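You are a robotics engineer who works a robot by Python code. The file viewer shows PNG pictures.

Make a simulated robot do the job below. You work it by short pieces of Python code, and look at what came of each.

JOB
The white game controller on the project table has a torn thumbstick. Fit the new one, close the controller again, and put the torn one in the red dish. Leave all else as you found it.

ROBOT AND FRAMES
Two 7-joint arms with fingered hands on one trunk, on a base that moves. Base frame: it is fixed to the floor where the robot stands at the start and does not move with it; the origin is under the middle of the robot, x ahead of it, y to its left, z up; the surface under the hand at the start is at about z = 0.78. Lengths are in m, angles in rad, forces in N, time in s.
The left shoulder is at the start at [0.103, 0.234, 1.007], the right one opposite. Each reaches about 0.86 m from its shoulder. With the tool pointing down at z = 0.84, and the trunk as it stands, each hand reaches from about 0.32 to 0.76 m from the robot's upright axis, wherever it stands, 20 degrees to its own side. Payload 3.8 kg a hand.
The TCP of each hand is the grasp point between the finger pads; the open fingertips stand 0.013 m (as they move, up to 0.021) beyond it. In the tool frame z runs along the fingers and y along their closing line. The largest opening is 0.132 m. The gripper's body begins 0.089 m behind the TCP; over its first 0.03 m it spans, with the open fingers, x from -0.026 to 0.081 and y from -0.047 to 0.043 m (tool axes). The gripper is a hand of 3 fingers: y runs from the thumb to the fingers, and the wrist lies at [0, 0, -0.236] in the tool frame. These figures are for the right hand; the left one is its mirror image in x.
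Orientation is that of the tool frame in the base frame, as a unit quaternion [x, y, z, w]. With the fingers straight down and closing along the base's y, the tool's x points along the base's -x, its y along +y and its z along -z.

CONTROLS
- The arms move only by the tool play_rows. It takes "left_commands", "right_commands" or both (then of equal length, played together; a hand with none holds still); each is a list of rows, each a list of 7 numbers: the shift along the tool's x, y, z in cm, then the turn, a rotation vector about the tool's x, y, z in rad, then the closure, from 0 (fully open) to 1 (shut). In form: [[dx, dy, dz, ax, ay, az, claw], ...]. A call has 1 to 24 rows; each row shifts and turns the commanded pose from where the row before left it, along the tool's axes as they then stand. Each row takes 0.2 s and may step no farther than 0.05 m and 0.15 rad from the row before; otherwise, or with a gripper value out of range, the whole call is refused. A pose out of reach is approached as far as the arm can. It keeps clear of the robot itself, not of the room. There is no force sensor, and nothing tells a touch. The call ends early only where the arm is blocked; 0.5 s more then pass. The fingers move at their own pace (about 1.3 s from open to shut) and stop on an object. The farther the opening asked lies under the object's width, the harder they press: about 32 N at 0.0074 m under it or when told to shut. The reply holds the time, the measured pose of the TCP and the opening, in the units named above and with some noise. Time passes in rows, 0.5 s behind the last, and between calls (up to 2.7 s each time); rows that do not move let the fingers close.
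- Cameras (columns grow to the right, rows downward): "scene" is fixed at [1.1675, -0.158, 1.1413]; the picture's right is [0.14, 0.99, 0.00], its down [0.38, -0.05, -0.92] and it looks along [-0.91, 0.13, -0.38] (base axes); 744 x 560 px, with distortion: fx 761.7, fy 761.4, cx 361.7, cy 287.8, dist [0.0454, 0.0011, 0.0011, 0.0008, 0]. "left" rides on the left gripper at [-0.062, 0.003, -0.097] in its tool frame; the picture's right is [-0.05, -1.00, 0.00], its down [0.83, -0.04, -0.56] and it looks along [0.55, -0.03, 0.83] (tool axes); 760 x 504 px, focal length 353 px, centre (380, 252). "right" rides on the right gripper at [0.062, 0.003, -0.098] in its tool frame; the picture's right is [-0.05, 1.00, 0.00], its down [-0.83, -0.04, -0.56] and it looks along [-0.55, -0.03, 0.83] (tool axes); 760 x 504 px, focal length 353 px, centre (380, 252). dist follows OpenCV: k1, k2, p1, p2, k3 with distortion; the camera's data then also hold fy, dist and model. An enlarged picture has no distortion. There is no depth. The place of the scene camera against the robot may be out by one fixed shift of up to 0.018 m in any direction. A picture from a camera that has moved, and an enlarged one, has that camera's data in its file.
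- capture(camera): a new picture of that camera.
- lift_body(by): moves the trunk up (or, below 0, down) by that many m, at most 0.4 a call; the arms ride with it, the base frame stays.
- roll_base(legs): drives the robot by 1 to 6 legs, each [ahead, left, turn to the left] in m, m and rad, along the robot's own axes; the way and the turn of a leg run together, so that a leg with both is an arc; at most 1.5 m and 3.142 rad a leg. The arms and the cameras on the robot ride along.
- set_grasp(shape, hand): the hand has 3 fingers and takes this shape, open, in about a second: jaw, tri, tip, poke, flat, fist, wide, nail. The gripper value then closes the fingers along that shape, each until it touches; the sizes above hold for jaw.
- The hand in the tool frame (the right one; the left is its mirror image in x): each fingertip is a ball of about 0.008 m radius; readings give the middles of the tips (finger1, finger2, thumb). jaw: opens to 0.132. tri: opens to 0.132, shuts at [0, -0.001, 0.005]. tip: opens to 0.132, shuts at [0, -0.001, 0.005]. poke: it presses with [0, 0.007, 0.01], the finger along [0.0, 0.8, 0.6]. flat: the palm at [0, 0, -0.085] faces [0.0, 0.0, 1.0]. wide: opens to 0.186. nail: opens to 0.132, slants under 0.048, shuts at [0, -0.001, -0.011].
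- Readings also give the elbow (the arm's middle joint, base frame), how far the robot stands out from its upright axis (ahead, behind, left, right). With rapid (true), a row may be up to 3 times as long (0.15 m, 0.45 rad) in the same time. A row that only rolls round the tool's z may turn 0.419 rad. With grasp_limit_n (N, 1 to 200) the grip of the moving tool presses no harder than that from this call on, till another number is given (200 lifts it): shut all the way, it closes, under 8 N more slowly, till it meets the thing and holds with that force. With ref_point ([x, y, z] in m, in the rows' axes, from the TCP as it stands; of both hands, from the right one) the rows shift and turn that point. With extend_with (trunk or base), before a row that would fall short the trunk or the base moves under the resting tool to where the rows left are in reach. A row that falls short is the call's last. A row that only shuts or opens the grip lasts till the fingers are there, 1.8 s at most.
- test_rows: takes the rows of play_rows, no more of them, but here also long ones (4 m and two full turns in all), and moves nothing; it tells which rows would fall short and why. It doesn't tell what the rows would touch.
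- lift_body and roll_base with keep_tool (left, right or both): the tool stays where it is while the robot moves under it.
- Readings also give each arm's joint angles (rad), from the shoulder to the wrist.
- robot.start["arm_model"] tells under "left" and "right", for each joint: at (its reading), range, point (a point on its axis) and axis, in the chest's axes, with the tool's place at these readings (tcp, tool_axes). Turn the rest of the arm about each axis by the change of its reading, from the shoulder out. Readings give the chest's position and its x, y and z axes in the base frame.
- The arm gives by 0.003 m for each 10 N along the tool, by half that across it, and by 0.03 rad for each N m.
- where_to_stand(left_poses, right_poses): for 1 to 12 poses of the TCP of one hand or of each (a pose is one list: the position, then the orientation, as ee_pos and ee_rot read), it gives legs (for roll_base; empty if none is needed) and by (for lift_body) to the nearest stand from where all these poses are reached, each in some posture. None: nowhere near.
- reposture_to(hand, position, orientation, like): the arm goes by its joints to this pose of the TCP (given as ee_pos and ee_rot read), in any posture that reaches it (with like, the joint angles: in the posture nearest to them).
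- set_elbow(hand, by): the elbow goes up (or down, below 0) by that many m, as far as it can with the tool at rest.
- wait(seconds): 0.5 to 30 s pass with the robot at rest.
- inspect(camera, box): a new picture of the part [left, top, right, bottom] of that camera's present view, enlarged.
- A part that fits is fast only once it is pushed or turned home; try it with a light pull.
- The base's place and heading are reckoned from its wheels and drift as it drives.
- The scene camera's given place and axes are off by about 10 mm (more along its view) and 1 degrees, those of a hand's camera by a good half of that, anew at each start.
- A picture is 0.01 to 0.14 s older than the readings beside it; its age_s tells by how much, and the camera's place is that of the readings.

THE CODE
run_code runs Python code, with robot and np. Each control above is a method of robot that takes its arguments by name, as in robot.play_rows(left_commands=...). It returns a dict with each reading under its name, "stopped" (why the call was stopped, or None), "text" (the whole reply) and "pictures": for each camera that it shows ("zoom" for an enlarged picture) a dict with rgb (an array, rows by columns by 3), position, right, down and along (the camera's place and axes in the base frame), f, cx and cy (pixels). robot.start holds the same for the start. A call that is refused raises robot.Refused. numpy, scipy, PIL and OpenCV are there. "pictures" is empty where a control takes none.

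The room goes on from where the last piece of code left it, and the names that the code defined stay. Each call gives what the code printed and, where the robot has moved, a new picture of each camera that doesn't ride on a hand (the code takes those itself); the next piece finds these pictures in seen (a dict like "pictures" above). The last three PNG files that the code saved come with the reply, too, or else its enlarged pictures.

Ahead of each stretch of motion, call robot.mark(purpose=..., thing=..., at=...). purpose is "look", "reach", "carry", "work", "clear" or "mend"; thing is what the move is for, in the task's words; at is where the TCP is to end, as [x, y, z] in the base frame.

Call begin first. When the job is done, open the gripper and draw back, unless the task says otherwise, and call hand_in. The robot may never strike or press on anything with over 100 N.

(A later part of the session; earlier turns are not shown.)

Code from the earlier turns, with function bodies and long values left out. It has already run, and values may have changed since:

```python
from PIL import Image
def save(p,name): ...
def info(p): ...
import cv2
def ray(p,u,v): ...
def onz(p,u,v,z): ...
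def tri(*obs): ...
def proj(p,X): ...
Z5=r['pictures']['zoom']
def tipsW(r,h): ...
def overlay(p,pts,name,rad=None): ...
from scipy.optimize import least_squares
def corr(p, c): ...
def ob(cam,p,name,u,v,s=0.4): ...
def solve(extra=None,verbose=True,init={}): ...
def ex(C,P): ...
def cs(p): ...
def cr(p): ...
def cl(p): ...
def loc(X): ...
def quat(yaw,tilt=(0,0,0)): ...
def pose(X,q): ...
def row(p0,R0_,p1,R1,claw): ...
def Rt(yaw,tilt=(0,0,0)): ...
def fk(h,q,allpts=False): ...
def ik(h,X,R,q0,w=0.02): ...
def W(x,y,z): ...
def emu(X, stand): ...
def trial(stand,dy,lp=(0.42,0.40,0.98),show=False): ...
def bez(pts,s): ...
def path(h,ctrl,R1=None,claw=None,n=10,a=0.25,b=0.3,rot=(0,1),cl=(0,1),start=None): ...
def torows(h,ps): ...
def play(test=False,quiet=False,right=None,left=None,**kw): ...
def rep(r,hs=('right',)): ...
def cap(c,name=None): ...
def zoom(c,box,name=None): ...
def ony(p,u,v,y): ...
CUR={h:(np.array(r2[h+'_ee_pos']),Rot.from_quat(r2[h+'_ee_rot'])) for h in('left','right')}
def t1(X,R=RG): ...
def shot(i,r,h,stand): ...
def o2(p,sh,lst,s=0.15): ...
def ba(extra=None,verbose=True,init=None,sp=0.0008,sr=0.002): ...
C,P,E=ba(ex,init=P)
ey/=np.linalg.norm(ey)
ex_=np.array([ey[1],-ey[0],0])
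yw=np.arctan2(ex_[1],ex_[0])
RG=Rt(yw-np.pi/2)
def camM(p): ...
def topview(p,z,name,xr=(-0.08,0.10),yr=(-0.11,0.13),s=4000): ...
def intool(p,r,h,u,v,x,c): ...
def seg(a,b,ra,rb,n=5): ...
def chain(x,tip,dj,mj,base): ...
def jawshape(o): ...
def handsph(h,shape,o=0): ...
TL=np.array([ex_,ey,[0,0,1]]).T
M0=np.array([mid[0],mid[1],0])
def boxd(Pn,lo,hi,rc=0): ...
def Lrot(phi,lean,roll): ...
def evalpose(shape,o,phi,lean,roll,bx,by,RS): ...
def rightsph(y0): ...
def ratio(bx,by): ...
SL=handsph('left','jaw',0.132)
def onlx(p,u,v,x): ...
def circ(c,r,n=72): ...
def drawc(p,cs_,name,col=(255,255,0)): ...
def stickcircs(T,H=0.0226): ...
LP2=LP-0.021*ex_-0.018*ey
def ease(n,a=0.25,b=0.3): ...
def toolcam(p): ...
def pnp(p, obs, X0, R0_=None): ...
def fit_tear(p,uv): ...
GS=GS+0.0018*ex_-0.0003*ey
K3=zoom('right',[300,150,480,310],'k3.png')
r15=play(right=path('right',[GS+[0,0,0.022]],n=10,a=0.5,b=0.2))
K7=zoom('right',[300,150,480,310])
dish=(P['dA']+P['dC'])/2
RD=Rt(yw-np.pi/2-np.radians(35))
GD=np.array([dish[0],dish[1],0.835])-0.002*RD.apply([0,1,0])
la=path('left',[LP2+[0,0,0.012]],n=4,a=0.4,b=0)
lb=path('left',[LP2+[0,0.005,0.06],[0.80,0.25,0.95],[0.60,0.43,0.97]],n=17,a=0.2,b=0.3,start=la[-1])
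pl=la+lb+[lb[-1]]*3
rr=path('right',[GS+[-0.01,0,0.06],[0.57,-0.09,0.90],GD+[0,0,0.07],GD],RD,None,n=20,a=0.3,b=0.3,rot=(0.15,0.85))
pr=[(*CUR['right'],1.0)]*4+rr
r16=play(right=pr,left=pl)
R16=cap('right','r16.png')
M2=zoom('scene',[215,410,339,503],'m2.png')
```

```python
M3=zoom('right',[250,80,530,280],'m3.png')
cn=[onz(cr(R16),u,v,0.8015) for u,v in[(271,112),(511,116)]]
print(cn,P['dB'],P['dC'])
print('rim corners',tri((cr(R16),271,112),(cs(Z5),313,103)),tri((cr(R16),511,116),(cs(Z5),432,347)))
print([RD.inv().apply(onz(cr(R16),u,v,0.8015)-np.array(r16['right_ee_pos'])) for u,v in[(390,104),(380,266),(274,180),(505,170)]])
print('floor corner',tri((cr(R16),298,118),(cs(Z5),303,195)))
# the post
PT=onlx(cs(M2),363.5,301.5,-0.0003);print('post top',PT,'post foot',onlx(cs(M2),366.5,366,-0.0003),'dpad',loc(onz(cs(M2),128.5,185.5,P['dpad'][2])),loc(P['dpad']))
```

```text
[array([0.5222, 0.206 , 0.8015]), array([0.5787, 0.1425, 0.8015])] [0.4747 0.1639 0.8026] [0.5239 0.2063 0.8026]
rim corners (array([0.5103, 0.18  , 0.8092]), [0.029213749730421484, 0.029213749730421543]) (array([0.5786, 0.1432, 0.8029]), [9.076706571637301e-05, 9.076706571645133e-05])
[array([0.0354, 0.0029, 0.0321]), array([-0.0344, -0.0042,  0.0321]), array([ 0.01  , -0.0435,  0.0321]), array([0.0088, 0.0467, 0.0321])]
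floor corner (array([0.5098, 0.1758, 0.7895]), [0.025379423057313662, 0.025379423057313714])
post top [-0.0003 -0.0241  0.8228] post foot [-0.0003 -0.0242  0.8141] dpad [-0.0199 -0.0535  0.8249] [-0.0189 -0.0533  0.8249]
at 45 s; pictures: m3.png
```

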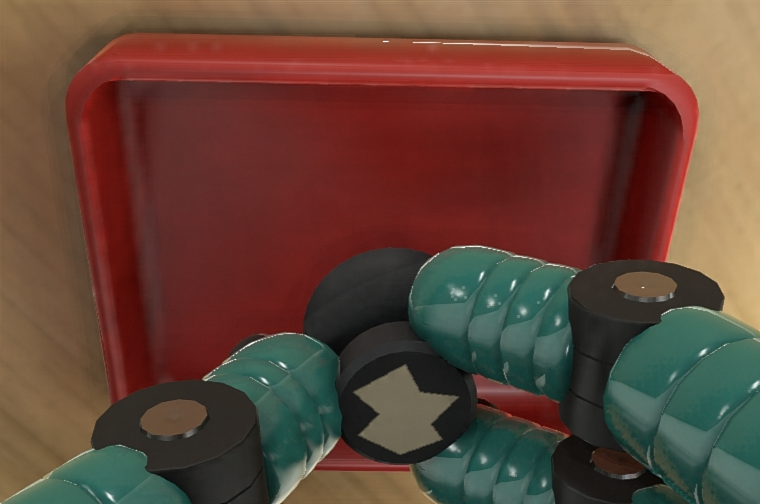

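```python
GD2=np.array([GD[0],GD[1],0.808])+0.001*RD.apply([0,1,0])
pr=path('right',[GD2],n=6,a=0.2,b=0.6)+[(GD2,RD,0.79)]
robot.mark(purpose='carry',thing='torn thumbstick',at=[float(v) for v in GD2])
r17=play(right=pr)
R17=cap('right','r17.png');M4=zoom('scene',[505,270,645,375],'m4.png')
print('torn in grip',fit_tear(K7,{'tA':(477,276),'tB':(411,236),'tC':(345,271),'tD':(352,327),'tE':(457,328)}),fit_tear(K3,{'tA':(474,276),'tB':(408,236),'tC':(343,272),'tD':(350,327),'tE':(455,329)}))
```

```text
t 47.0 stopped None base [0.046, -0.0445, 0.0] chest [0.1015, -0.0432, 1.0114]
right pos [0.5269, 0.1528, 0.8069] err mm [-0.5 -1.5 -1.1] rot err [-0.0008  0.0018  0.0023] open 0.0274 tips [[0.0112, 0.0213, 0.0049], [-0.0115, 0.0209, 0.0054], [0.0005, -0.0232, 0.004]] q [2.285, 0.115, -1.368, 0.988, 1.682, -1.559, 2.128]
torn in grip (array([-0.0005,  0.0026, -0.0003, -0.0126]), np.float64(2.433132941101917)) (array([-0.0007,  0.0023, -0.0001, -0.0164]), np.float64(1.9618353780728626))
at 47 s; pictures: scene, r17.png, m4.png
```

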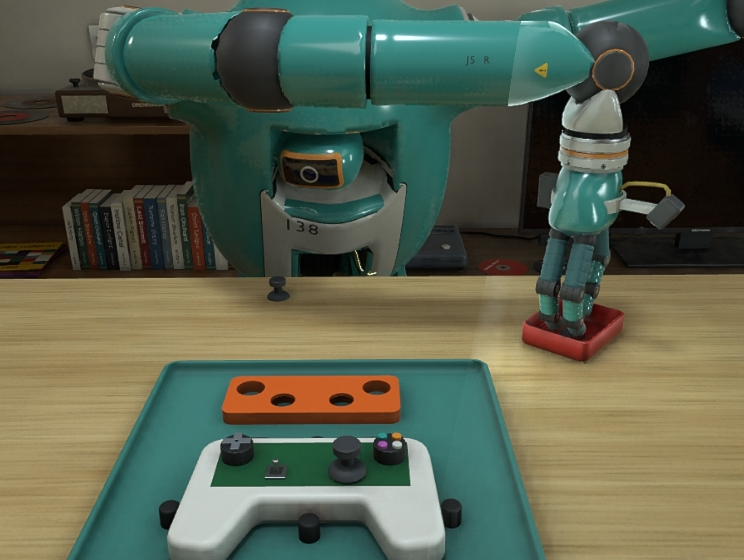

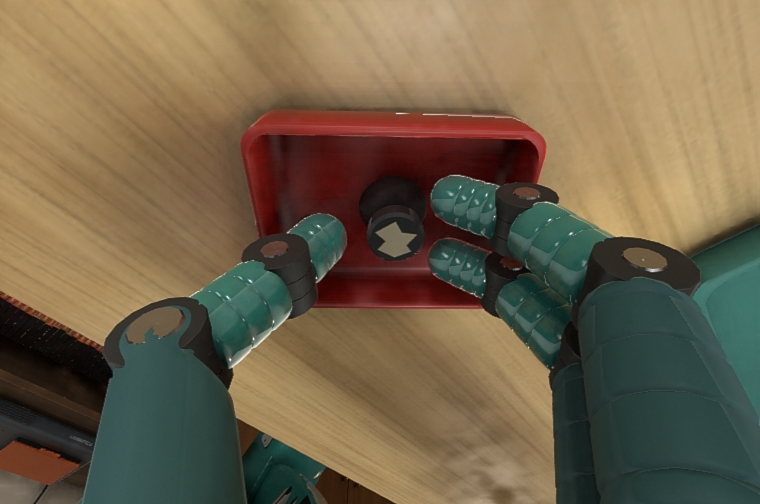

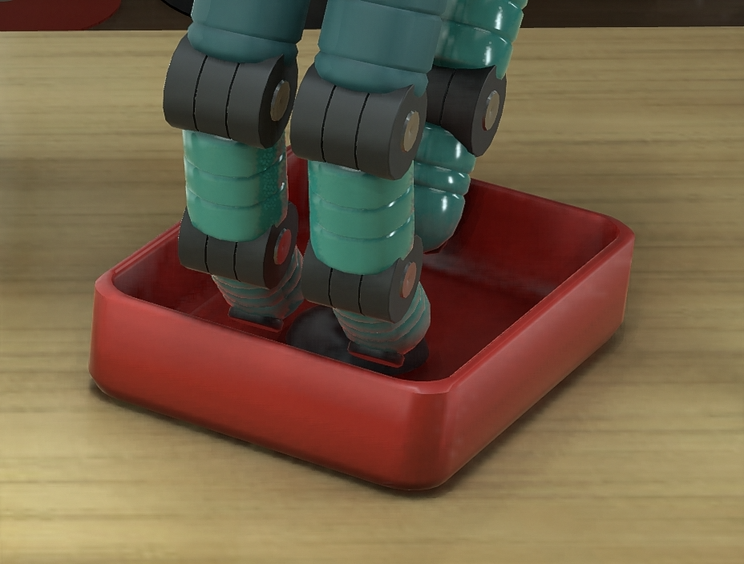

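```python
GN=P['new']-0.0025*ex_+np.array([0.001,0.001,0]);GN[2]=0.8028
pa=path('right',[GD2+[0,0,0.022]],n=3,a=0.6,b=0)
pb=path('right',[GD2+[0,0,0.07],[0.47,0.02,0.90],GN+[0.01,0.01,0.085],GN+[0,0,0.05],GN],RG,0.745,n=21,a=0.15,b=0.4,rot=(0.1,0.75),cl=(0.15,0.6),start=pa[-1])
pr=pa+pb
q=np.array(r17['right_joint angles']);CP=np.array(r17['chest position']);CH=np.array(r17['chest axes']).T
for X,R,c in pr[::3]+[pr[-1]]:
    q,e1,e2=ik('right',X,R,q);print(np.round(X,3),np.round(q,2),round(e1,4))
play(test=True,right=pr)
```

```text
[0.527 0.154 0.812] [ 2.29  0.12 -1.36  0.99  1.68 -1.56  2.13] 0.0
[0.527 0.154 0.836] [ 2.33  0.13 -1.34  0.98  1.71 -1.6   2.13] 0.0
[0.508 0.112 0.867] [ 2.34  0.3  -1.3   1.26  1.74 -1.63  2.19] 0.0
[0.476 0.049 0.88 ] [ 2.3   0.51 -1.26  1.62  1.77 -1.65  2.16] 0.0
[ 0.442 -0.015  0.881] [ 2.25  0.7  -1.21  1.92  1.81 -1.66  2.1 ] 0.0
[ 0.406 -0.077  0.871] [ 2.18  0.88 -1.16  2.19  1.83 -1.64  2.  ] 0.0
[ 0.38  -0.12   0.844] [ 2.11  1.   -1.16  2.38  1.8  -1.6   2.03] 0.0
[ 0.373 -0.13   0.813] [ 2.04  1.02 -1.21  2.44  1.7  -1.57  2.05] 0.0
[ 0.372 -0.131  0.803] [ 2.02  1.01 -1.23  2.44  1.67 -1.56  2.05] 0.0
right_commands 24 max step 2.42 0.059
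every row is in reach
right fingertips at the last pose, as now bent (base frame): [[0.395, -0.123, 0.797], [0.39, -0.146, 0.797], [0.348, -0.127, 0.798]]
at 47 s; pictures: scene
```

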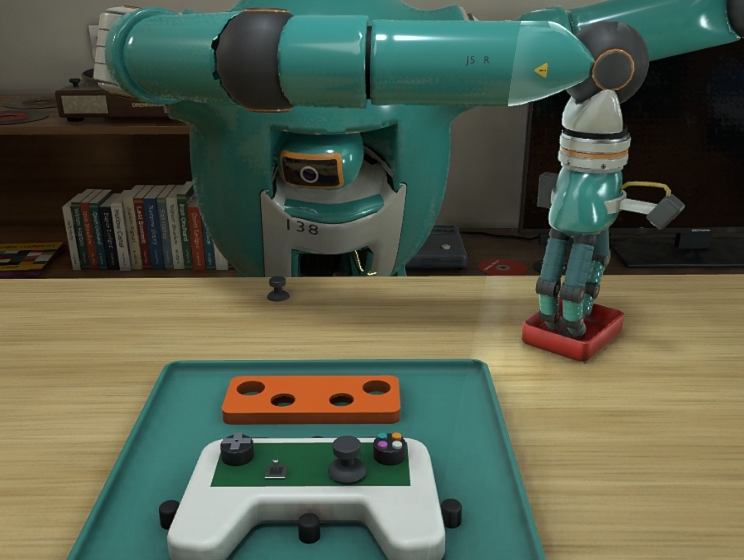

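```python
robot.mark(purpose='reach',thing='new thumbstick',at=[float(v) for v in GN])
r18=play(right=pr)
R18=cap('right','r18.png');N1=zoom('right',[300,150,480,310],'n1.png');N2=zoom('scene',[230,245,330,320],'n2.png')
```

```text
t 52.2 stopped None base [0.046, -0.0445, 0.0] chest [0.1003, -0.0437, 1.0073]
right pos [0.3699, -0.1328, 0.8016] err mm [-2.4 -2.3 -1.2] rot err [ 0.      0.     -0.0018] open 0.0329 tips [[0.0121, 0.0252, 0.0053], [-0.0128, 0.0249, 0.0045], [-0.0005, -0.0263, 0.0042]] q [2.07, 1.03, -1.262, 2.447, 1.689, -1.529, 2.047]
at 52 s; pictures: scene, r18.png, n1.png, n2.png
```

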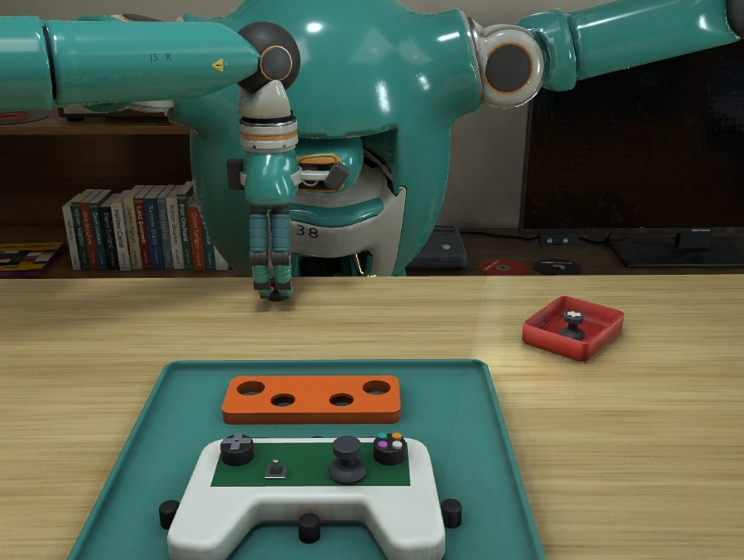

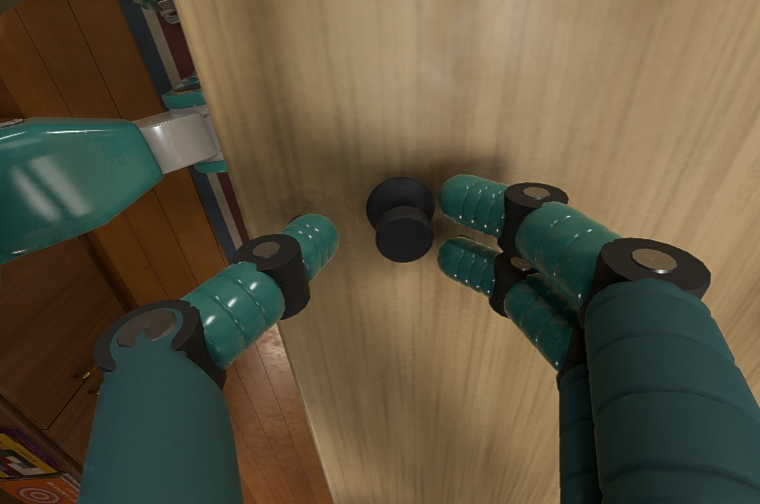

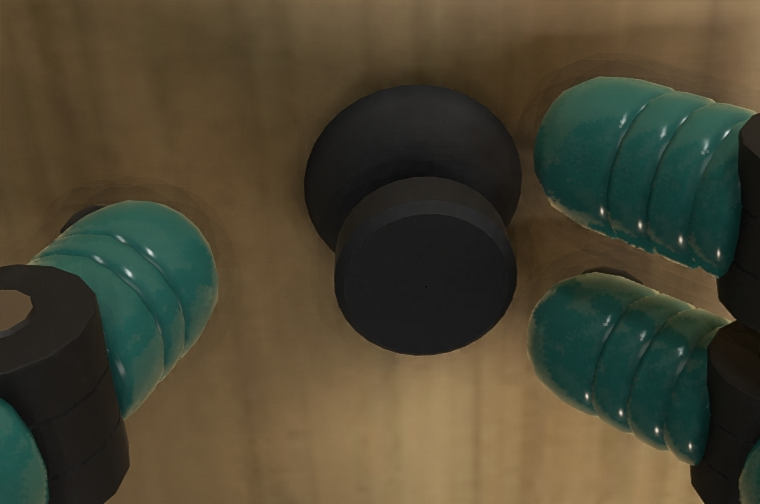

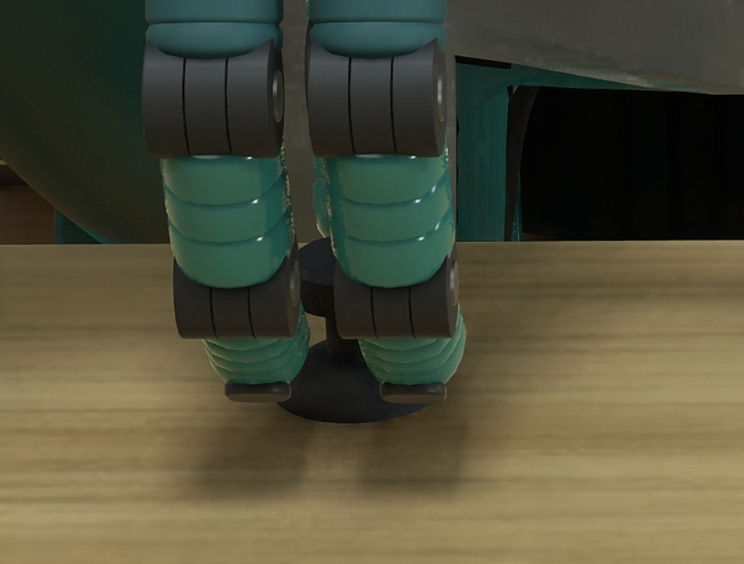

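```python
nl=loc(P['new']);a=onlx(cs(N2),336,392,nl[0]+0.0268);print('nail vs top',a-nl)
GN=GN+0.0017*ex_-0.0003*ey
robot.mark(purpose='reach',thing='new thumbstick',at=[float(v) for v in GN])
r19=play(right=[(GN,RG,0.77),(GN,RG,0.8),(GN,RG,0.84),(GN,RG,1.0)],grasp_limit_n=18)
R19=cap('right','r19.png');N3=zoom('right',[300,150,480,310],'n3.png');N4=zoom('scene',[230,245,330,320],'n4.png')
```

```text
nail vs top [ 0.0268  0.     -0.0106]
t 54.2 stopped None base [0.046, -0.0445, 0.0] chest [0.1004, -0.0436, 1.0073]
right pos [0.3721, -0.1315, 0.8025] err mm [-1.9 -0.4 -0.3] rot err [-0.0013  0.0015 -0.0018] open 0.0141 tips [[0.0123, 0.014, 0.0037], [-0.0121, 0.0106, 0.0036], [0.0003, -0.0102, 0.0023]] q [2.068, 1.031, -1.262, 2.443, 1.688, -1.531, 2.04]
at 54 s; pictures: scene, r19.png, n3.png, n4.png
```

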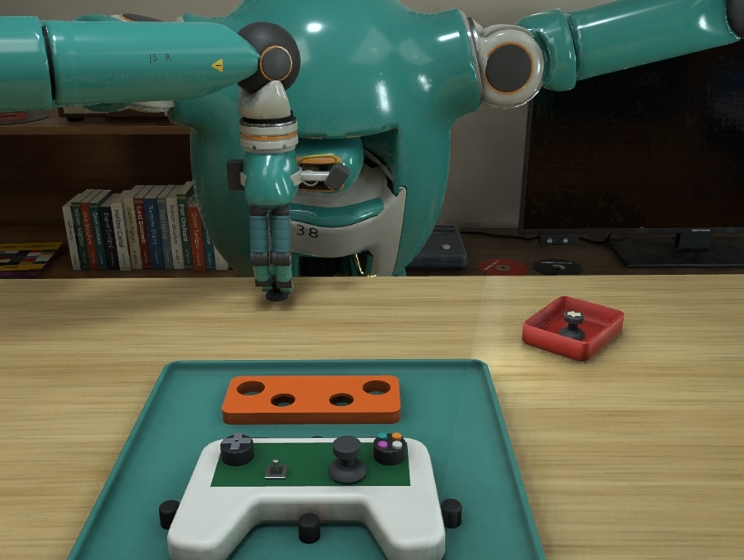

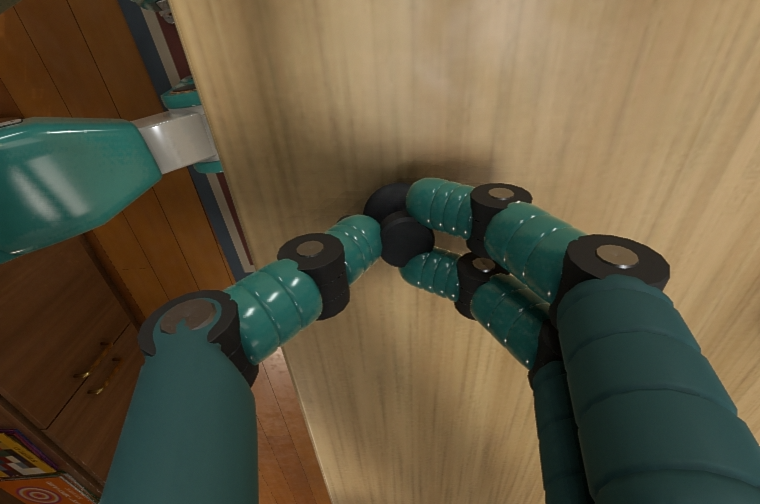

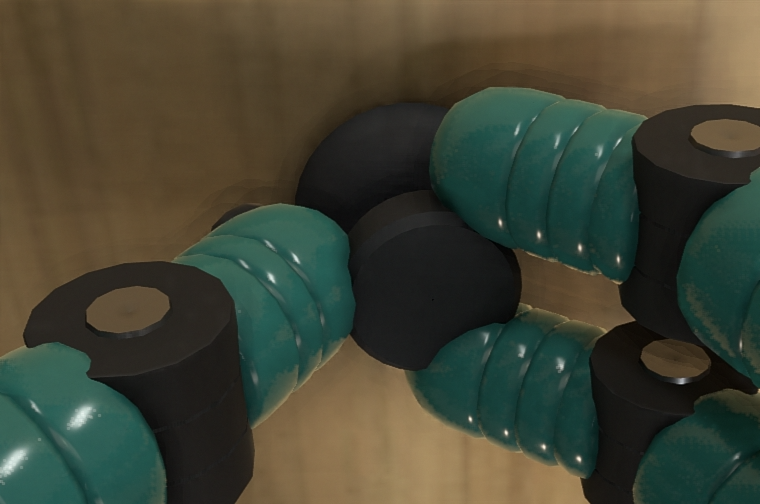

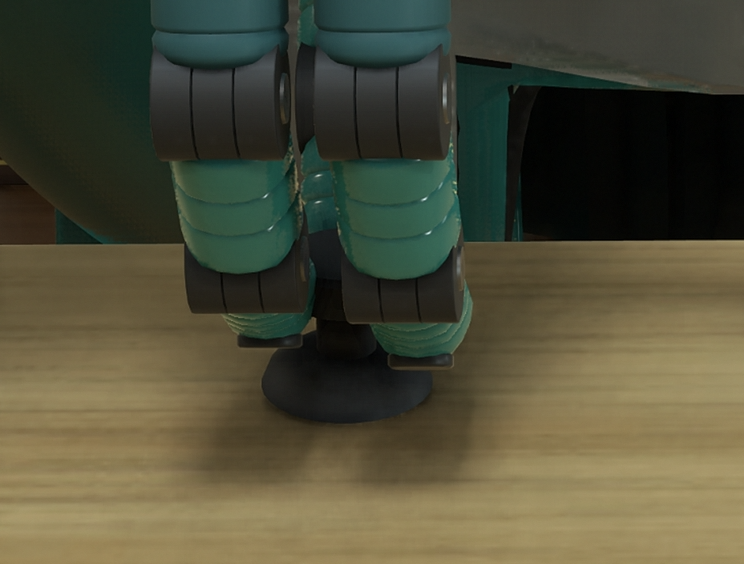

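```python
def bright(p,name,g=0.55):
    im=(255*(np.asarray(p['rgb'])/255.)**g).astype(np.uint8);Image.fromarray(im).save(name)
N5=zoom('right',[350,170,460,280]);bright(N5,'n5.png');N6=zoom('scene',[250,265,306,307]);bright(N6,'n6.png');print(N5['age_s'],info(N5),info(N6))
r=robot.test_rows(right_commands=[[0,0,0,0,0,0,1]]);print(r['text']);print(r.get('right_fingertips'),r.get('right_opening'))
```

```text
0.024 {'position': [0.385, -0.0714, 0.8983], 'right': [0.9773, -0.212, -0.0018], 'down': [-0.1751, -0.812, 0.5568], 'along': [-0.1195, -0.5437, -0.8307], 'f': 1615.6, 'cx': 265.5, 'cy': 375.7, 'age_s': 0.024} {'position': [1.1675, -0.158, 1.1413], 'right': [0.1429, 0.9897, 0.0], 'down': [0.3795, -0.0548, -0.9236], 'along': [-0.9141, 0.132, -0.3834], 'f': 10129.7, 'cx': 1484.6, 'cy': 306.1, 'age_s': 0.035}
every row is in reach
right fingertips at the last pose, as now bent (base frame): [[0.389, -0.122, 0.798], [0.382, -0.145, 0.799], [0.363, -0.13, 0.8]]
None None
at 54 s; pictures: scene, n5.png, n6.png
```

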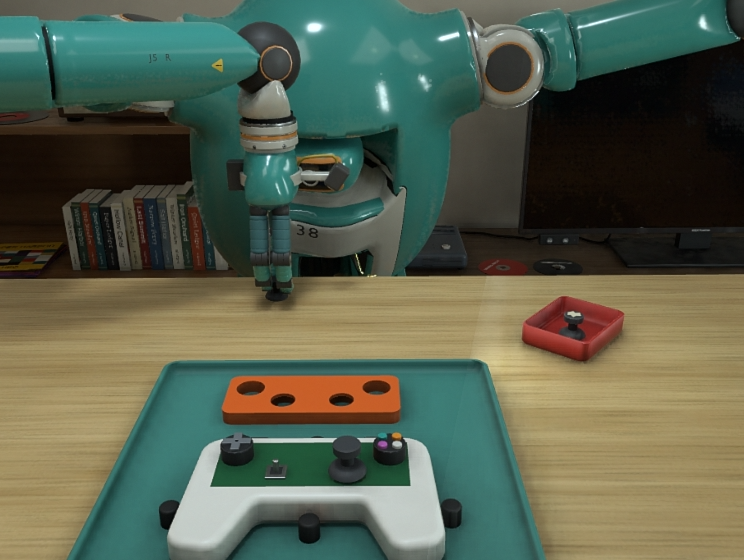

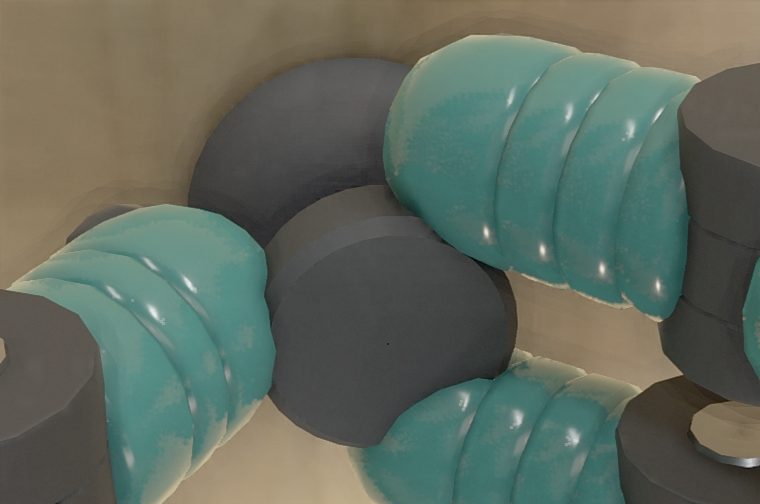

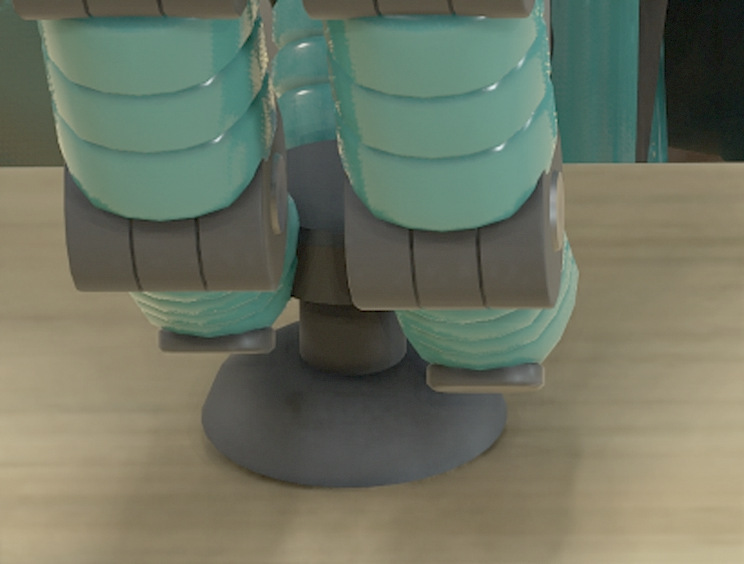

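```python
r20=robot.wait(seconds=0.5);rep(r20)
N7=zoom('right',[350,170,460,280]);bright(N7,'n7.png');N8=zoom('scene',[250,265,306,307]);bright(N8,'n8.png')
```

```text
t 54.7 stopped None base [0.046, -0.0445, 0.0] chest [0.1004, -0.0436, 1.0073]
right pos [0.372, -0.1316, 0.8026] err mm [-2.  -0.5 -0.2] rot err [ 0.      0.     -0.0018] open 0.0129 tips [[0.0123, 0.014, 0.0037], [-0.0123, 0.0095, 0.0027], [0.0003, -0.0102, 0.0023]] q [2.068, 1.031, -1.262, 2.443, 1.688, -1.531, 2.04]
at 55 s; pictures: scene, n7.png, n8.png
```

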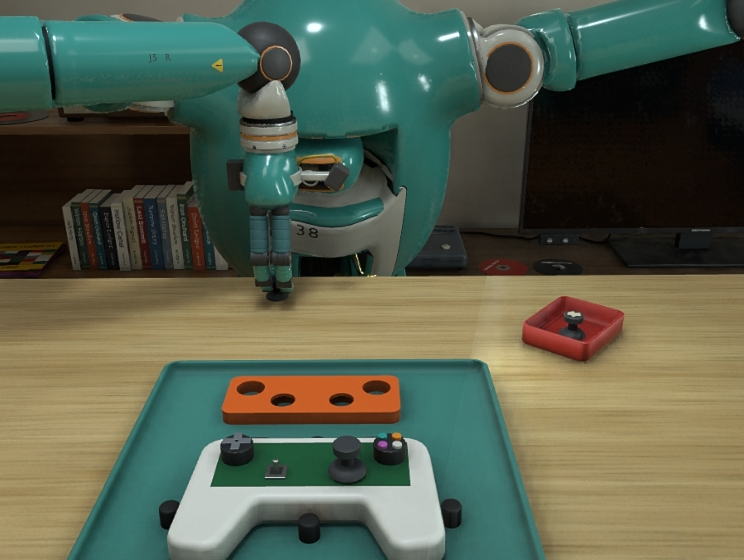

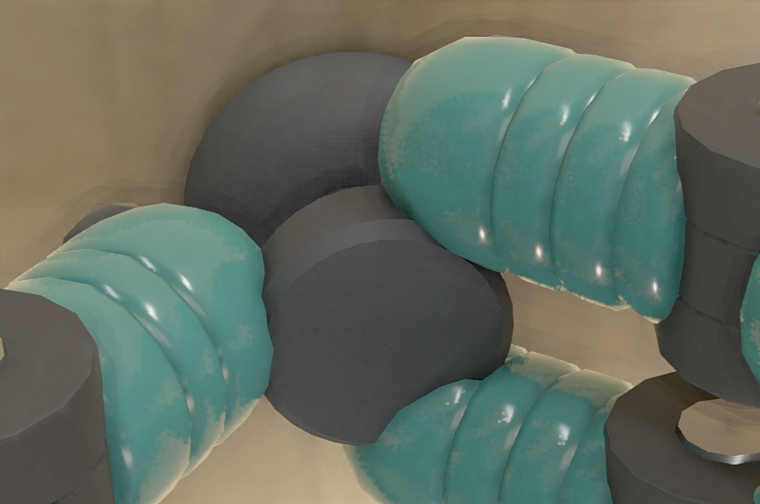

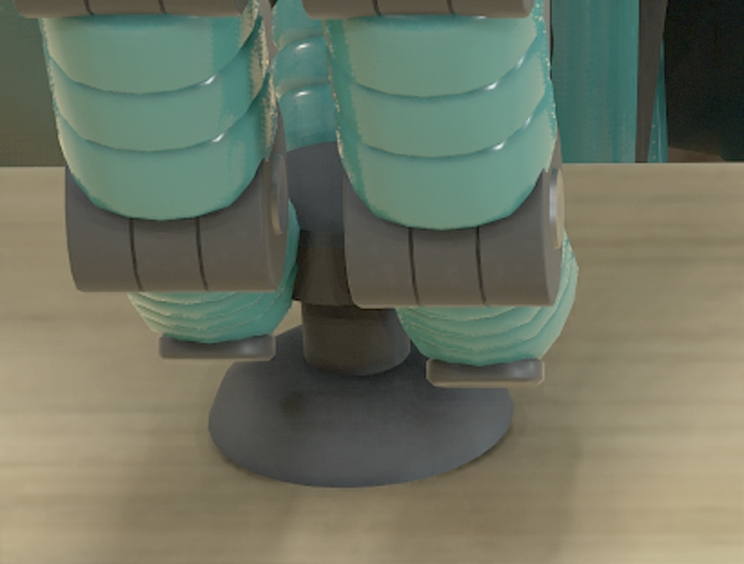

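```python
robot.mark(purpose='mend',thing='new thumbstick',at=[float(v) for v in GN])
r21=play(right=[(GN,RG,0.80)],grasp_limit_n=7)
N9=zoom('right',[300,150,480,310]);bright(N9,'n9.png');N10=zoom('scene',[250,265,306,307]);bright(N10,'n10.png')
```

```text
t 56.0 stopped None base [0.046, -0.0445, 0.0] chest [0.1004, -0.0436, 1.0073]
right pos [0.3721, -0.1316, 0.8025] err mm [-1.9 -0.5 -0.3] rot err [-0.0013  0.0015 -0.0018] open 0.0268 tips [[0.0123, 0.0212, 0.0048], [-0.0114, 0.022, 0.0051], [-0.0001, -0.0219, 0.0035]] q [2.068, 1.031, -1.262, 2.443, 1.688, -1.531, 2.04]
at 56 s; pictures: scene, n9.png, n10.png
```

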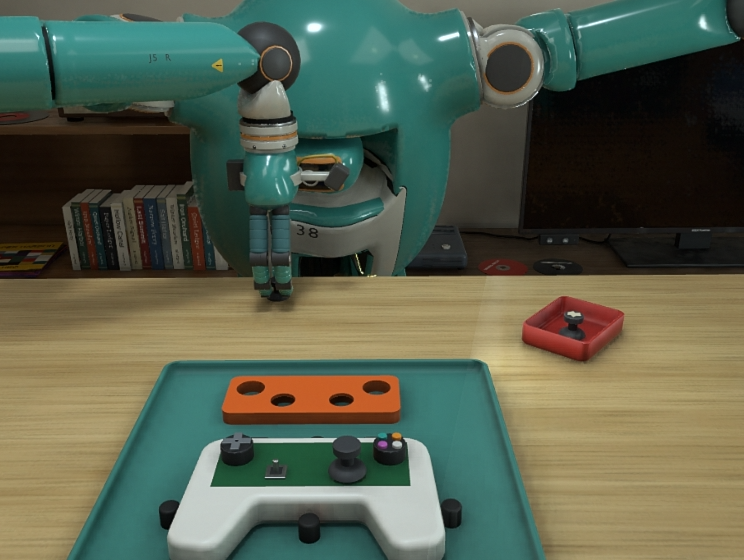

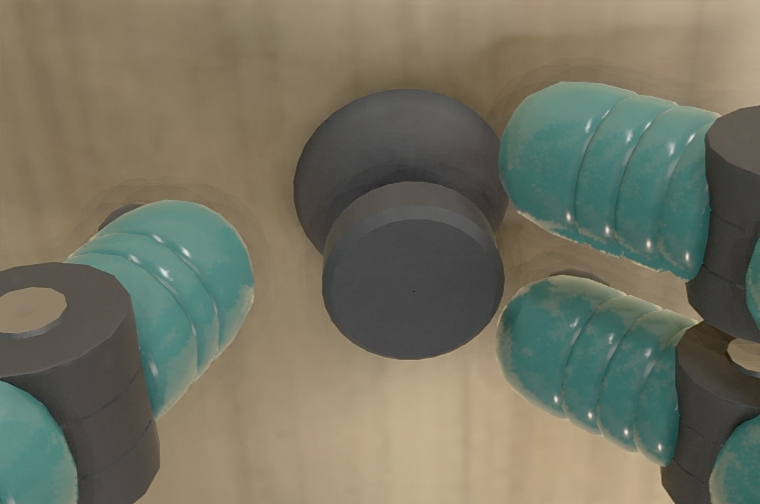

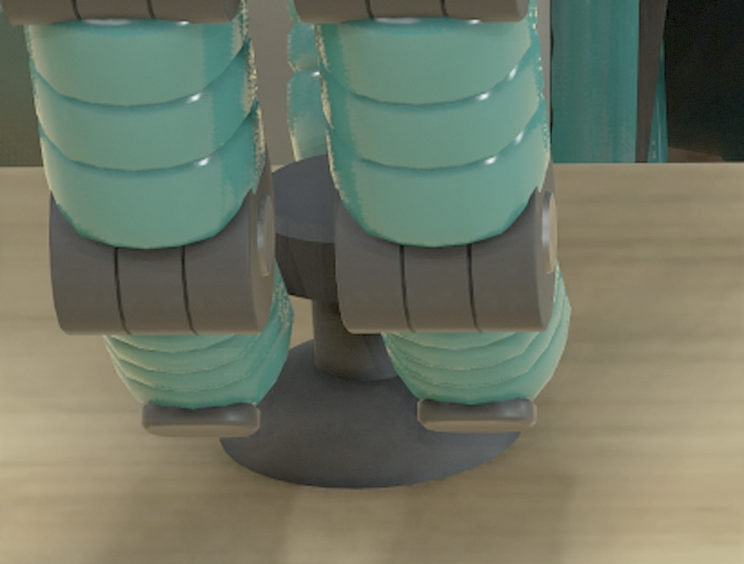

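```python
robot.mark(purpose='reach',thing='new thumbstick',at=[float(v) for v in GN])
r22=play(right=[(GN,RG,1.0)],grasp_limit_n=7)
N11=zoom('right',[300,150,480,310]);bright(N11,'n11.png');N12=zoom('scene',[250,265,306,307]);bright(N12,'n12.png')
```

```text
t 57.5 stopped None base [0.046, -0.0445, 0.0] chest [0.1004, -0.0436, 1.0073]
right pos [0.3721, -0.1316, 0.8025] err mm [-1.9 -0.5 -0.3] rot err [-0.0013  0.0015 -0.0018] open 0.0112 tips [[0.0116, 0.0116, 0.0054], [-0.0117, 0.0144, 0.0051], [0.0004, -0.0138, 0.0038]] q [2.068, 1.031, -1.262, 2.443, 1.688, -1.531, 2.04]
at 58 s; pictures: scene, n11.png, n12.png
```

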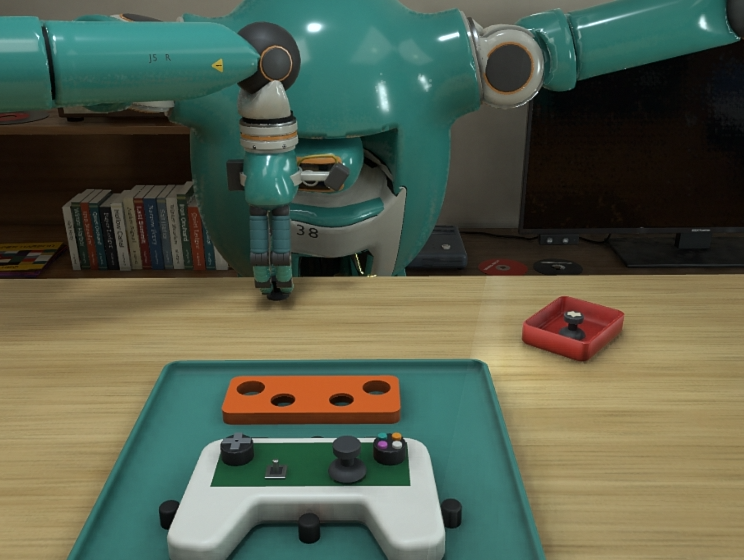

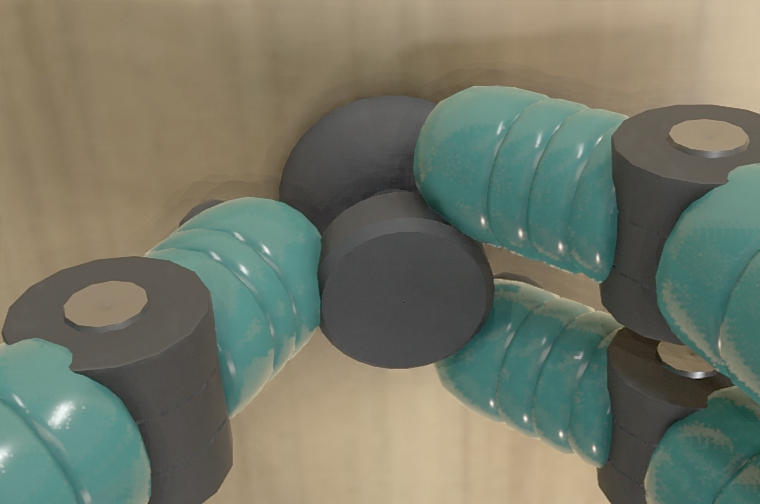

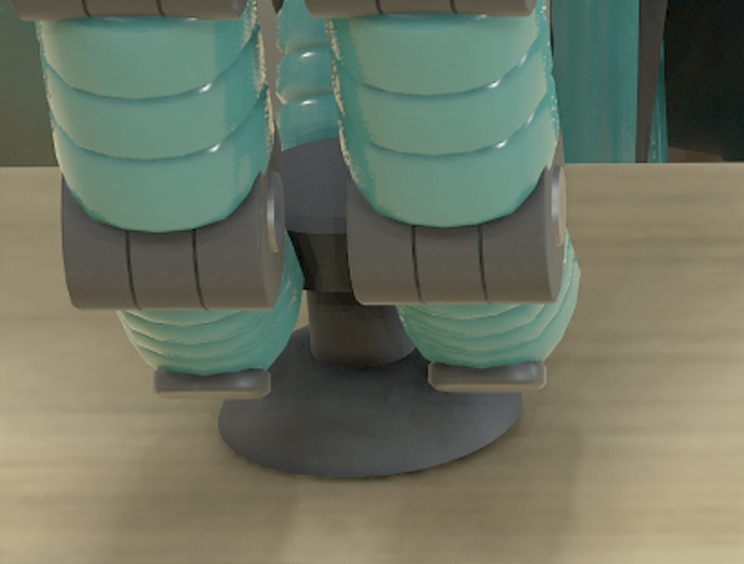

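```python
HV=GS+[0,0,0.022]
pr=path('right',[GN+[0,0,0.07],GN+[0.03,0,0.09],HV+[-0.12,0,0.03],HV+[-0.02,0,0.02],HV],n=20,a=0.25,b=0.35)
print([np.round(loc(X)*1000).tolist() for X,_,_ in pr]);play(test=True,right=pr)
robot.mark(purpose='carry',thing='new thumbstick',at=[float(v) for v in GS])
r23=play(right=pr)
R23=cap('right');O1=zoom('right',[300,150,480,310]);bright(O1,'o1.png');O2=zoom('scene',[215,400,339,493]);bright(O2,'o2.png');bright(K7,'o3.png')
```

```text
[[-366.0, -64.0, 808.0], [-365.0, -64.0, 819.0], [-361.0, -63.0, 834.0], [-350.0, -62.0, 851.0], [-328.0, -60.0, 864.0], [-301.0, -57.0, 873.0], [-274.0, -54.0, 878.0], [-246.0, -52.0, 880.0], [-218.0, -49.0, 882.0], [-190.0, -46.0, 883.0], [-161.0, -43.0, 883.0], [-133.0, -40.0, 882.0], [-105.0, -37.0, 880.0], [-79.0, -34.0, 878.0], [-57.0, -31.0, 875.0], [-38.0, -29.0, 872.0], [-23.0, -26.0, 869.0], [-12.0, -25.0, 865.0], [-4.0, -24.0, 861.0], [-1.0, -23.0, 858.0]]
right_commands 20 max step 2.83 0.0
every row is in reach
right fingertips at the last pose, as now bent (base frame): [[0.754, -0.141, 0.852], [0.752, -0.165, 0.852], [0.726, -0.148, 0.853]]
t 61.9 stopped None base [0.046, -0.0445, 0.0] chest [0.1013, -0.0447, 1.0087]
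right pos [0.7379, -0.1502, 0.8568] err mm [-3.1 -0.6 -1.7] rot err [-0.0013  0.0015 -0.0018] open 0.0108 tips [[0.0116, 0.0116, 0.0054], [-0.0117, 0.0144, 0.0051], [-0.0004, -0.013, 0.004]] q [2.208, 0.565, -1.281, 0.602, 1.592, -1.702, 0.688]
at 62 s; pictures: scene, o1.png, o2.png, o3.png
```

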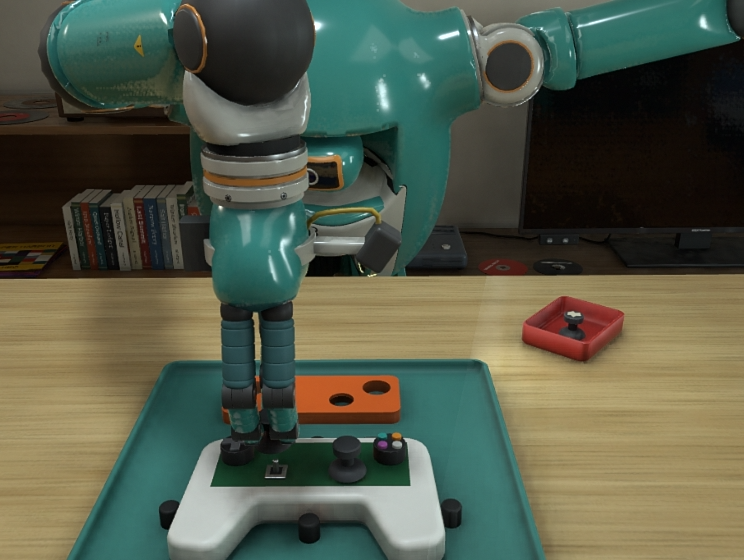

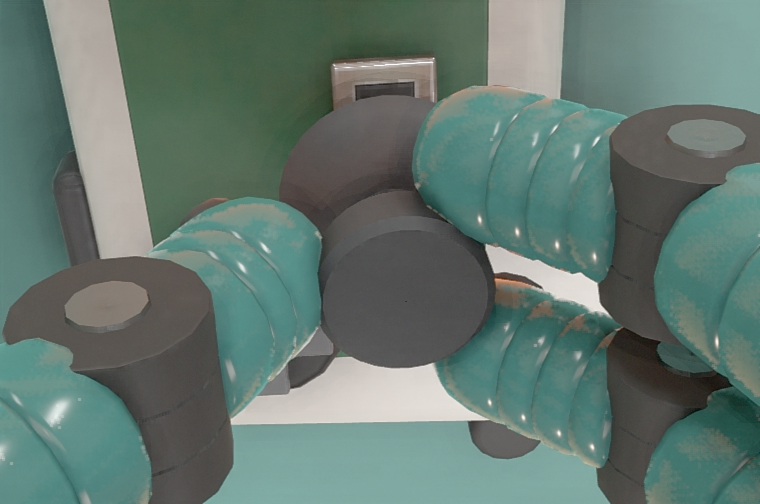

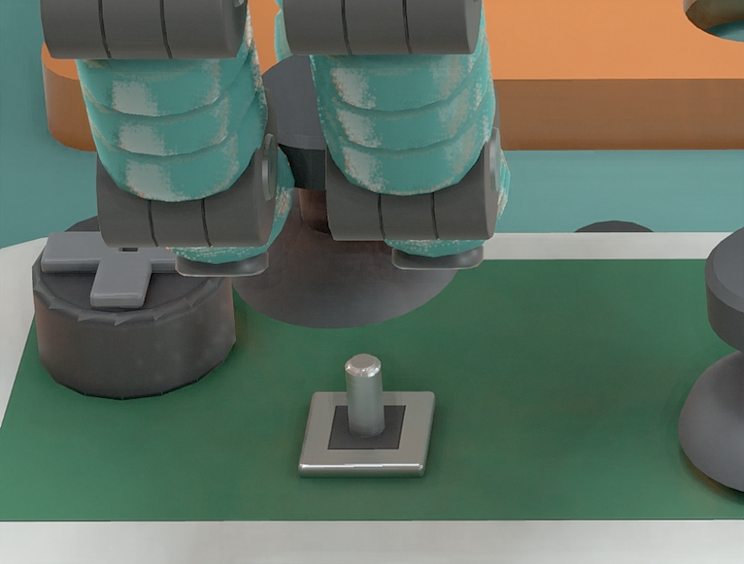

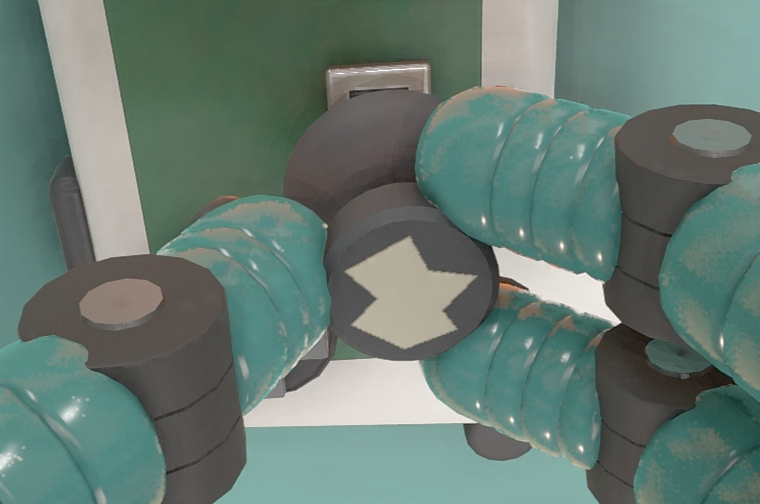

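```python
from scipy.ndimage import map_coordinates,gaussian_filter
def circ3(T,ax,depth,r,angs):
    ax=ax/np.linalg.norm(ax);e1=ex_-ax*(ax@ex_);e1/=np.linalg.norm(e1);e2=np.cross(ax,e1)
    return np.array([T-ax*depth+r*(np.cos(a)*e1+np.sin(a)*e2) for a in np.radians(angs)])
def projN(p,X):
    d=np.array(X)-np.array(p['position']);z=d@np.array(p['along'])
    return np.c_[p['cx']+p['f']*(d@np.array(p['right']))/z,p['cy']+p['f']*(d@np.array(p['down']))/z]
def edges(p,uv,uv2,w):
    im=gaussian_filter(255*(np.asarray(p['rgb'])/255.)**0.6,(1,1,0));t=uv2-uv;t/=np.linalg.norm(t,axis=1)[:,None];n=np.c_[-t[:,1],t[:,0]]
    s=np.arange(-w,w+.01,0.25);out=[]
    for a,b,tt in zip(uv,n,t):
        prof=0
        for k in(-2,0,2):
            pts=a+k*tt+s[:,None]*b;prof=prof+np.array([map_coordinates(im[...,c],[pts[:,1],pts[:,0]],order=1,mode='nearest') for c in range(3)])
        g=np.linalg.norm(np.gradient(prof,axis=1),axis=0);out.append(a+s[np.argmax(g)]*b)
    return np.array(out),n
def fitstick(specs,x0,iters=(14,6,3),dots=(),prior=None):
    x=np.array(x0,float)
    ax=lambda x:np.array([0,0,1.])+x[3]*ex_+x[4]*ey
    for w in iters:
        Eg=[]
        for p,dep,r,angs in specs:
            angs=np.array(angs,float);uv=projN(p,circ3(x[:3],ax(x),dep,r,angs));uv2=projN(p,circ3(x[:3],ax(x),dep,r,angs+1));Eg.append(edges(p,uv,uv2,w))
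        def f(x):
            res=[((projN(p,circ3(x[:3],ax(x),dep,r,np.array(angs,float)))-e)*n).sum(1) for (p,dep,r,angs),(e,n) in zip(specs,Eg)]
            res+=[3*(projN(p,[x[:3]])[0]-uv) for p,uv in dots]
            if prior: res.append(prior(x))
            return np.concatenate(res)
        s=least_squares(f,x,x_scale=[.001]*3+[.01]*2,loss='soft_l1');x=s.x
    return x,Eg,np.median(np.abs(s.fun))
def show(p,x,Es,name):
    im=(255*(np.asarray(p['rgb'])/255.)**0.55).astype(np.uint8).copy();a=np.array([0,0,1.])+x[3]*ex_+x[4]*ey
    for dep,r in[(0,.0085),(.001,.0095),(.0065,.0095),(.022,.013)]:
        for u,v in projN(p,circ3(x[:3],a,dep,r,np.arange(0,360,6))): cv2.circle(im,(int(round(u)),int(round(v))),1,(255,255,0),-1)
    for e in Es:
        for u,v in e: cv2.circle(im,(int(round(u)),int(round(v))),1,(255,0,0),-1)
    Image.fromarray(im).save(name)
Q1=zoom('right',[345,155,455,275]);Q2=zoom('scene',[235,405,325,485]);Q3=zoom('right',[330,0,480,130]);bright(Q1,'q1.png');bright(Q2,'q2.png');bright(Q3,'q3.png');print(info(Q1),info(Q2),info(Q3))
```

```text
{'position': [0.7527, -0.0899, 0.954], 'right': [0.9774, -0.2117, -0.0018], 'down': [-0.1751, -0.8132, 0.555], 'along': [-0.119, -0.5421, -0.8319], 'f': 1480.9, 'cx': 296.0, 'cy': 407.4, 'age_s': 0.039} {'position': [1.1675, -0.158, 1.1413], 'right': [0.1429, 0.9897, 0.0], 'down': [0.3795, -0.0548, -0.9236], 'along': [-0.9141, 0.132, -0.3834], 'f': 5399.8, 'cx': 949.7, 'cy': -828.7, 'age_s': 0.016} {'position': [0.7527, -0.0899, 0.954], 'right': [0.9774, -0.2117, -0.0018], 'down': [-0.1751, -0.8132, 0.555], 'along': [-0.119, -0.5421, -0.8319], 'f': 1367.0, 'cx': 283.1, 'cy': 977.0, 'age_s': 0.039}
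at 62 s; pictures: q1.png, q2.png, q3.png
```

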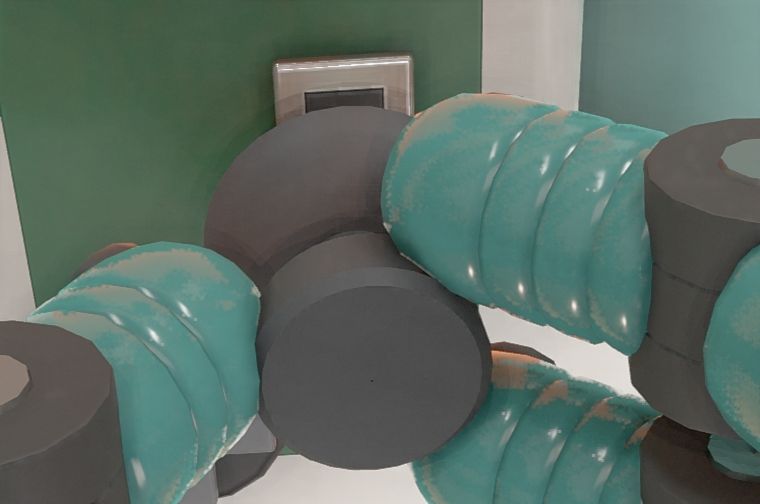

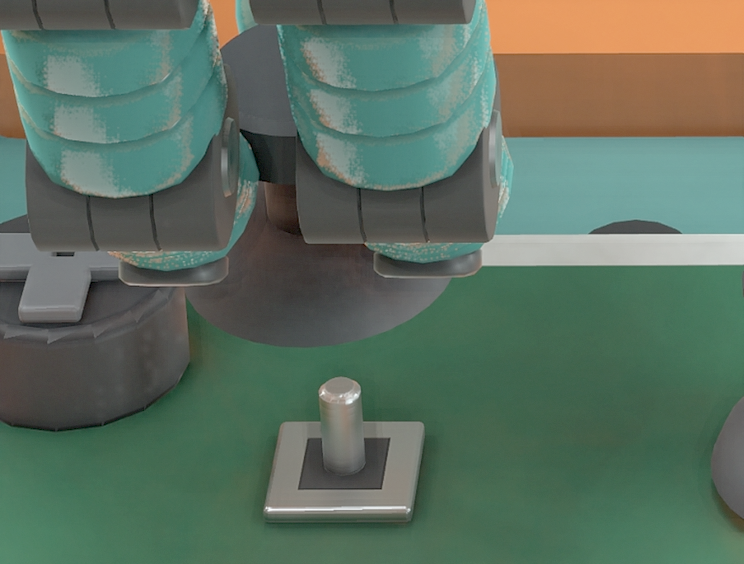

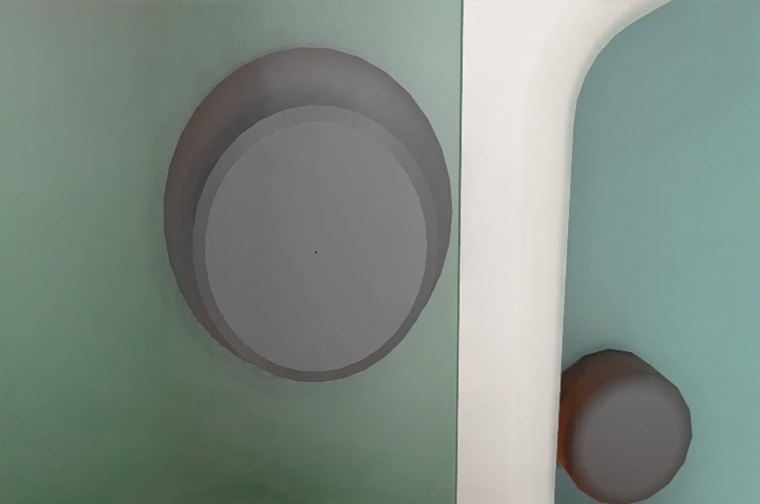

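```python
Q4=zoom('scene',[305,420,395,500])
g0=np.r_[P['good']-0.0006*ex_,0,0]
xg,Eg,e=fitstick([(cs(Q4),.022,.013,range(-85,86,6)),(cs(Q4),.001,.0095,list(range(95,125,6))+list(range(240,270,6))),(cs(Q4),0,.0085,range(150,215,6))],g0,prior=lambda x:np.array([(x[2]-P['good'][2])/2e-5,x[3]/2e-4,x[4]/2e-4]))
print('good',loc(xg[:3]),xg[3:],e);GOOD=xg[:3].copy()
zh=0.8137
sq=[onz(cs(Q2),u,v,zh) for u,v in[(390,437.5),(383,489),(307,437.5),(299,489.5)]];print([loc(s) for s in sq]);HC=np.mean(sq,0);print('housing centre',loc(HC),'post top',onlx(cs(Q2),340,385.5,loc(HC)[0]))
def register(pics,obs,sr=0.002,sp=0.002):
    def f(x):
        res=[(projN(corr(cr(p),x),[X])[0]-uv)/p['f']*0.14*1000/0.08 for p,X,uv in obs]
        return np.concatenate(res+[x[:3]/sr,x[3:]/sp])
    s=least_squares(f,np.zeros(6),x_scale=0.001);print('reg',s.x,np.round(s.fun[:-6],1));return s.x
cx_=register(None,[(Q3,GOOD,(316,252)),(Q1,sq[0],(305,93)),(Q1,sq[1],(383,88.5)),(Q3,GOOD-[0,0,.022]+.013*ey,(312,47))][:3])
h1=corr(cr(Q1),cx_);h3=corr(cr(Q3),cx_)
x0=np.r_[onz(h1,372,381,0.8575),0,0]
specs=[(h1,.022,.013,range(85,175,5)),(h1,.001,.0095,range(235,290,5)),(h1,.001,.0095,range(90,150,5)),(h1,0,.0085,range(70,170,8)),(cs(Q2),.022,.013,range(-60,65,5)),(cs(Q2),.0065,.0095,range(-32,-8,6))]
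xs,Es,e=fitstick(specs,x0,iters=(14,8,4,3),dots=[(h1,(372,381))])
def report(xs):
    a=np.array([0,0,1.])+xs[3]*ex_+xs[4]*ey;rim=xs[:3]-0.022*a/np.linalg.norm(a)
    print('top',loc(xs[:3]),'tilt deg (x,y)',np.degrees(xs[3:]),'rim',loc(rim),'rim-post mm',np.round((loc(rim)-loc(HC))*1000,2));return rim
rim=report(xs);print(e)
show(h1,xs,[x[0] for x in Es[:4]],'q1.png');show(cs(Q2),xs,[x[0] for x in Es[4:]],'q2.png');show(h3,xg,[],'q3.png')
```

```text
good [-0.0008  0.024   0.8357] [0. 0.] 0.5125432295930353
[array([-0.0045, -0.0203,  0.8137]), array([ 0.0035, -0.0201,  0.8137]), array([-0.0046, -0.0284,  0.8137]), array([ 0.0035, -0.0282,  0.8137])]
housing centre [-0.0005 -0.0242  0.8137] post top [-0.0005 -0.0242  0.8227]
reg [ 0.0003  0.0017 -0.0013 -0.0005  0.0002  0.0011] [-0.6  0.2 -0.7  0.8  1.5 -1.1]
top [-0.0005 -0.0259  0.8584] tilt deg (x,y) [ 2.1474 -1.6041] rim [-0.0013 -0.0253  0.8364] rim-post mm [-0.75 -1.06 22.68]
0.2917280485855827
at 62 s; pictures: q1.png, q2.png, q3.png
```

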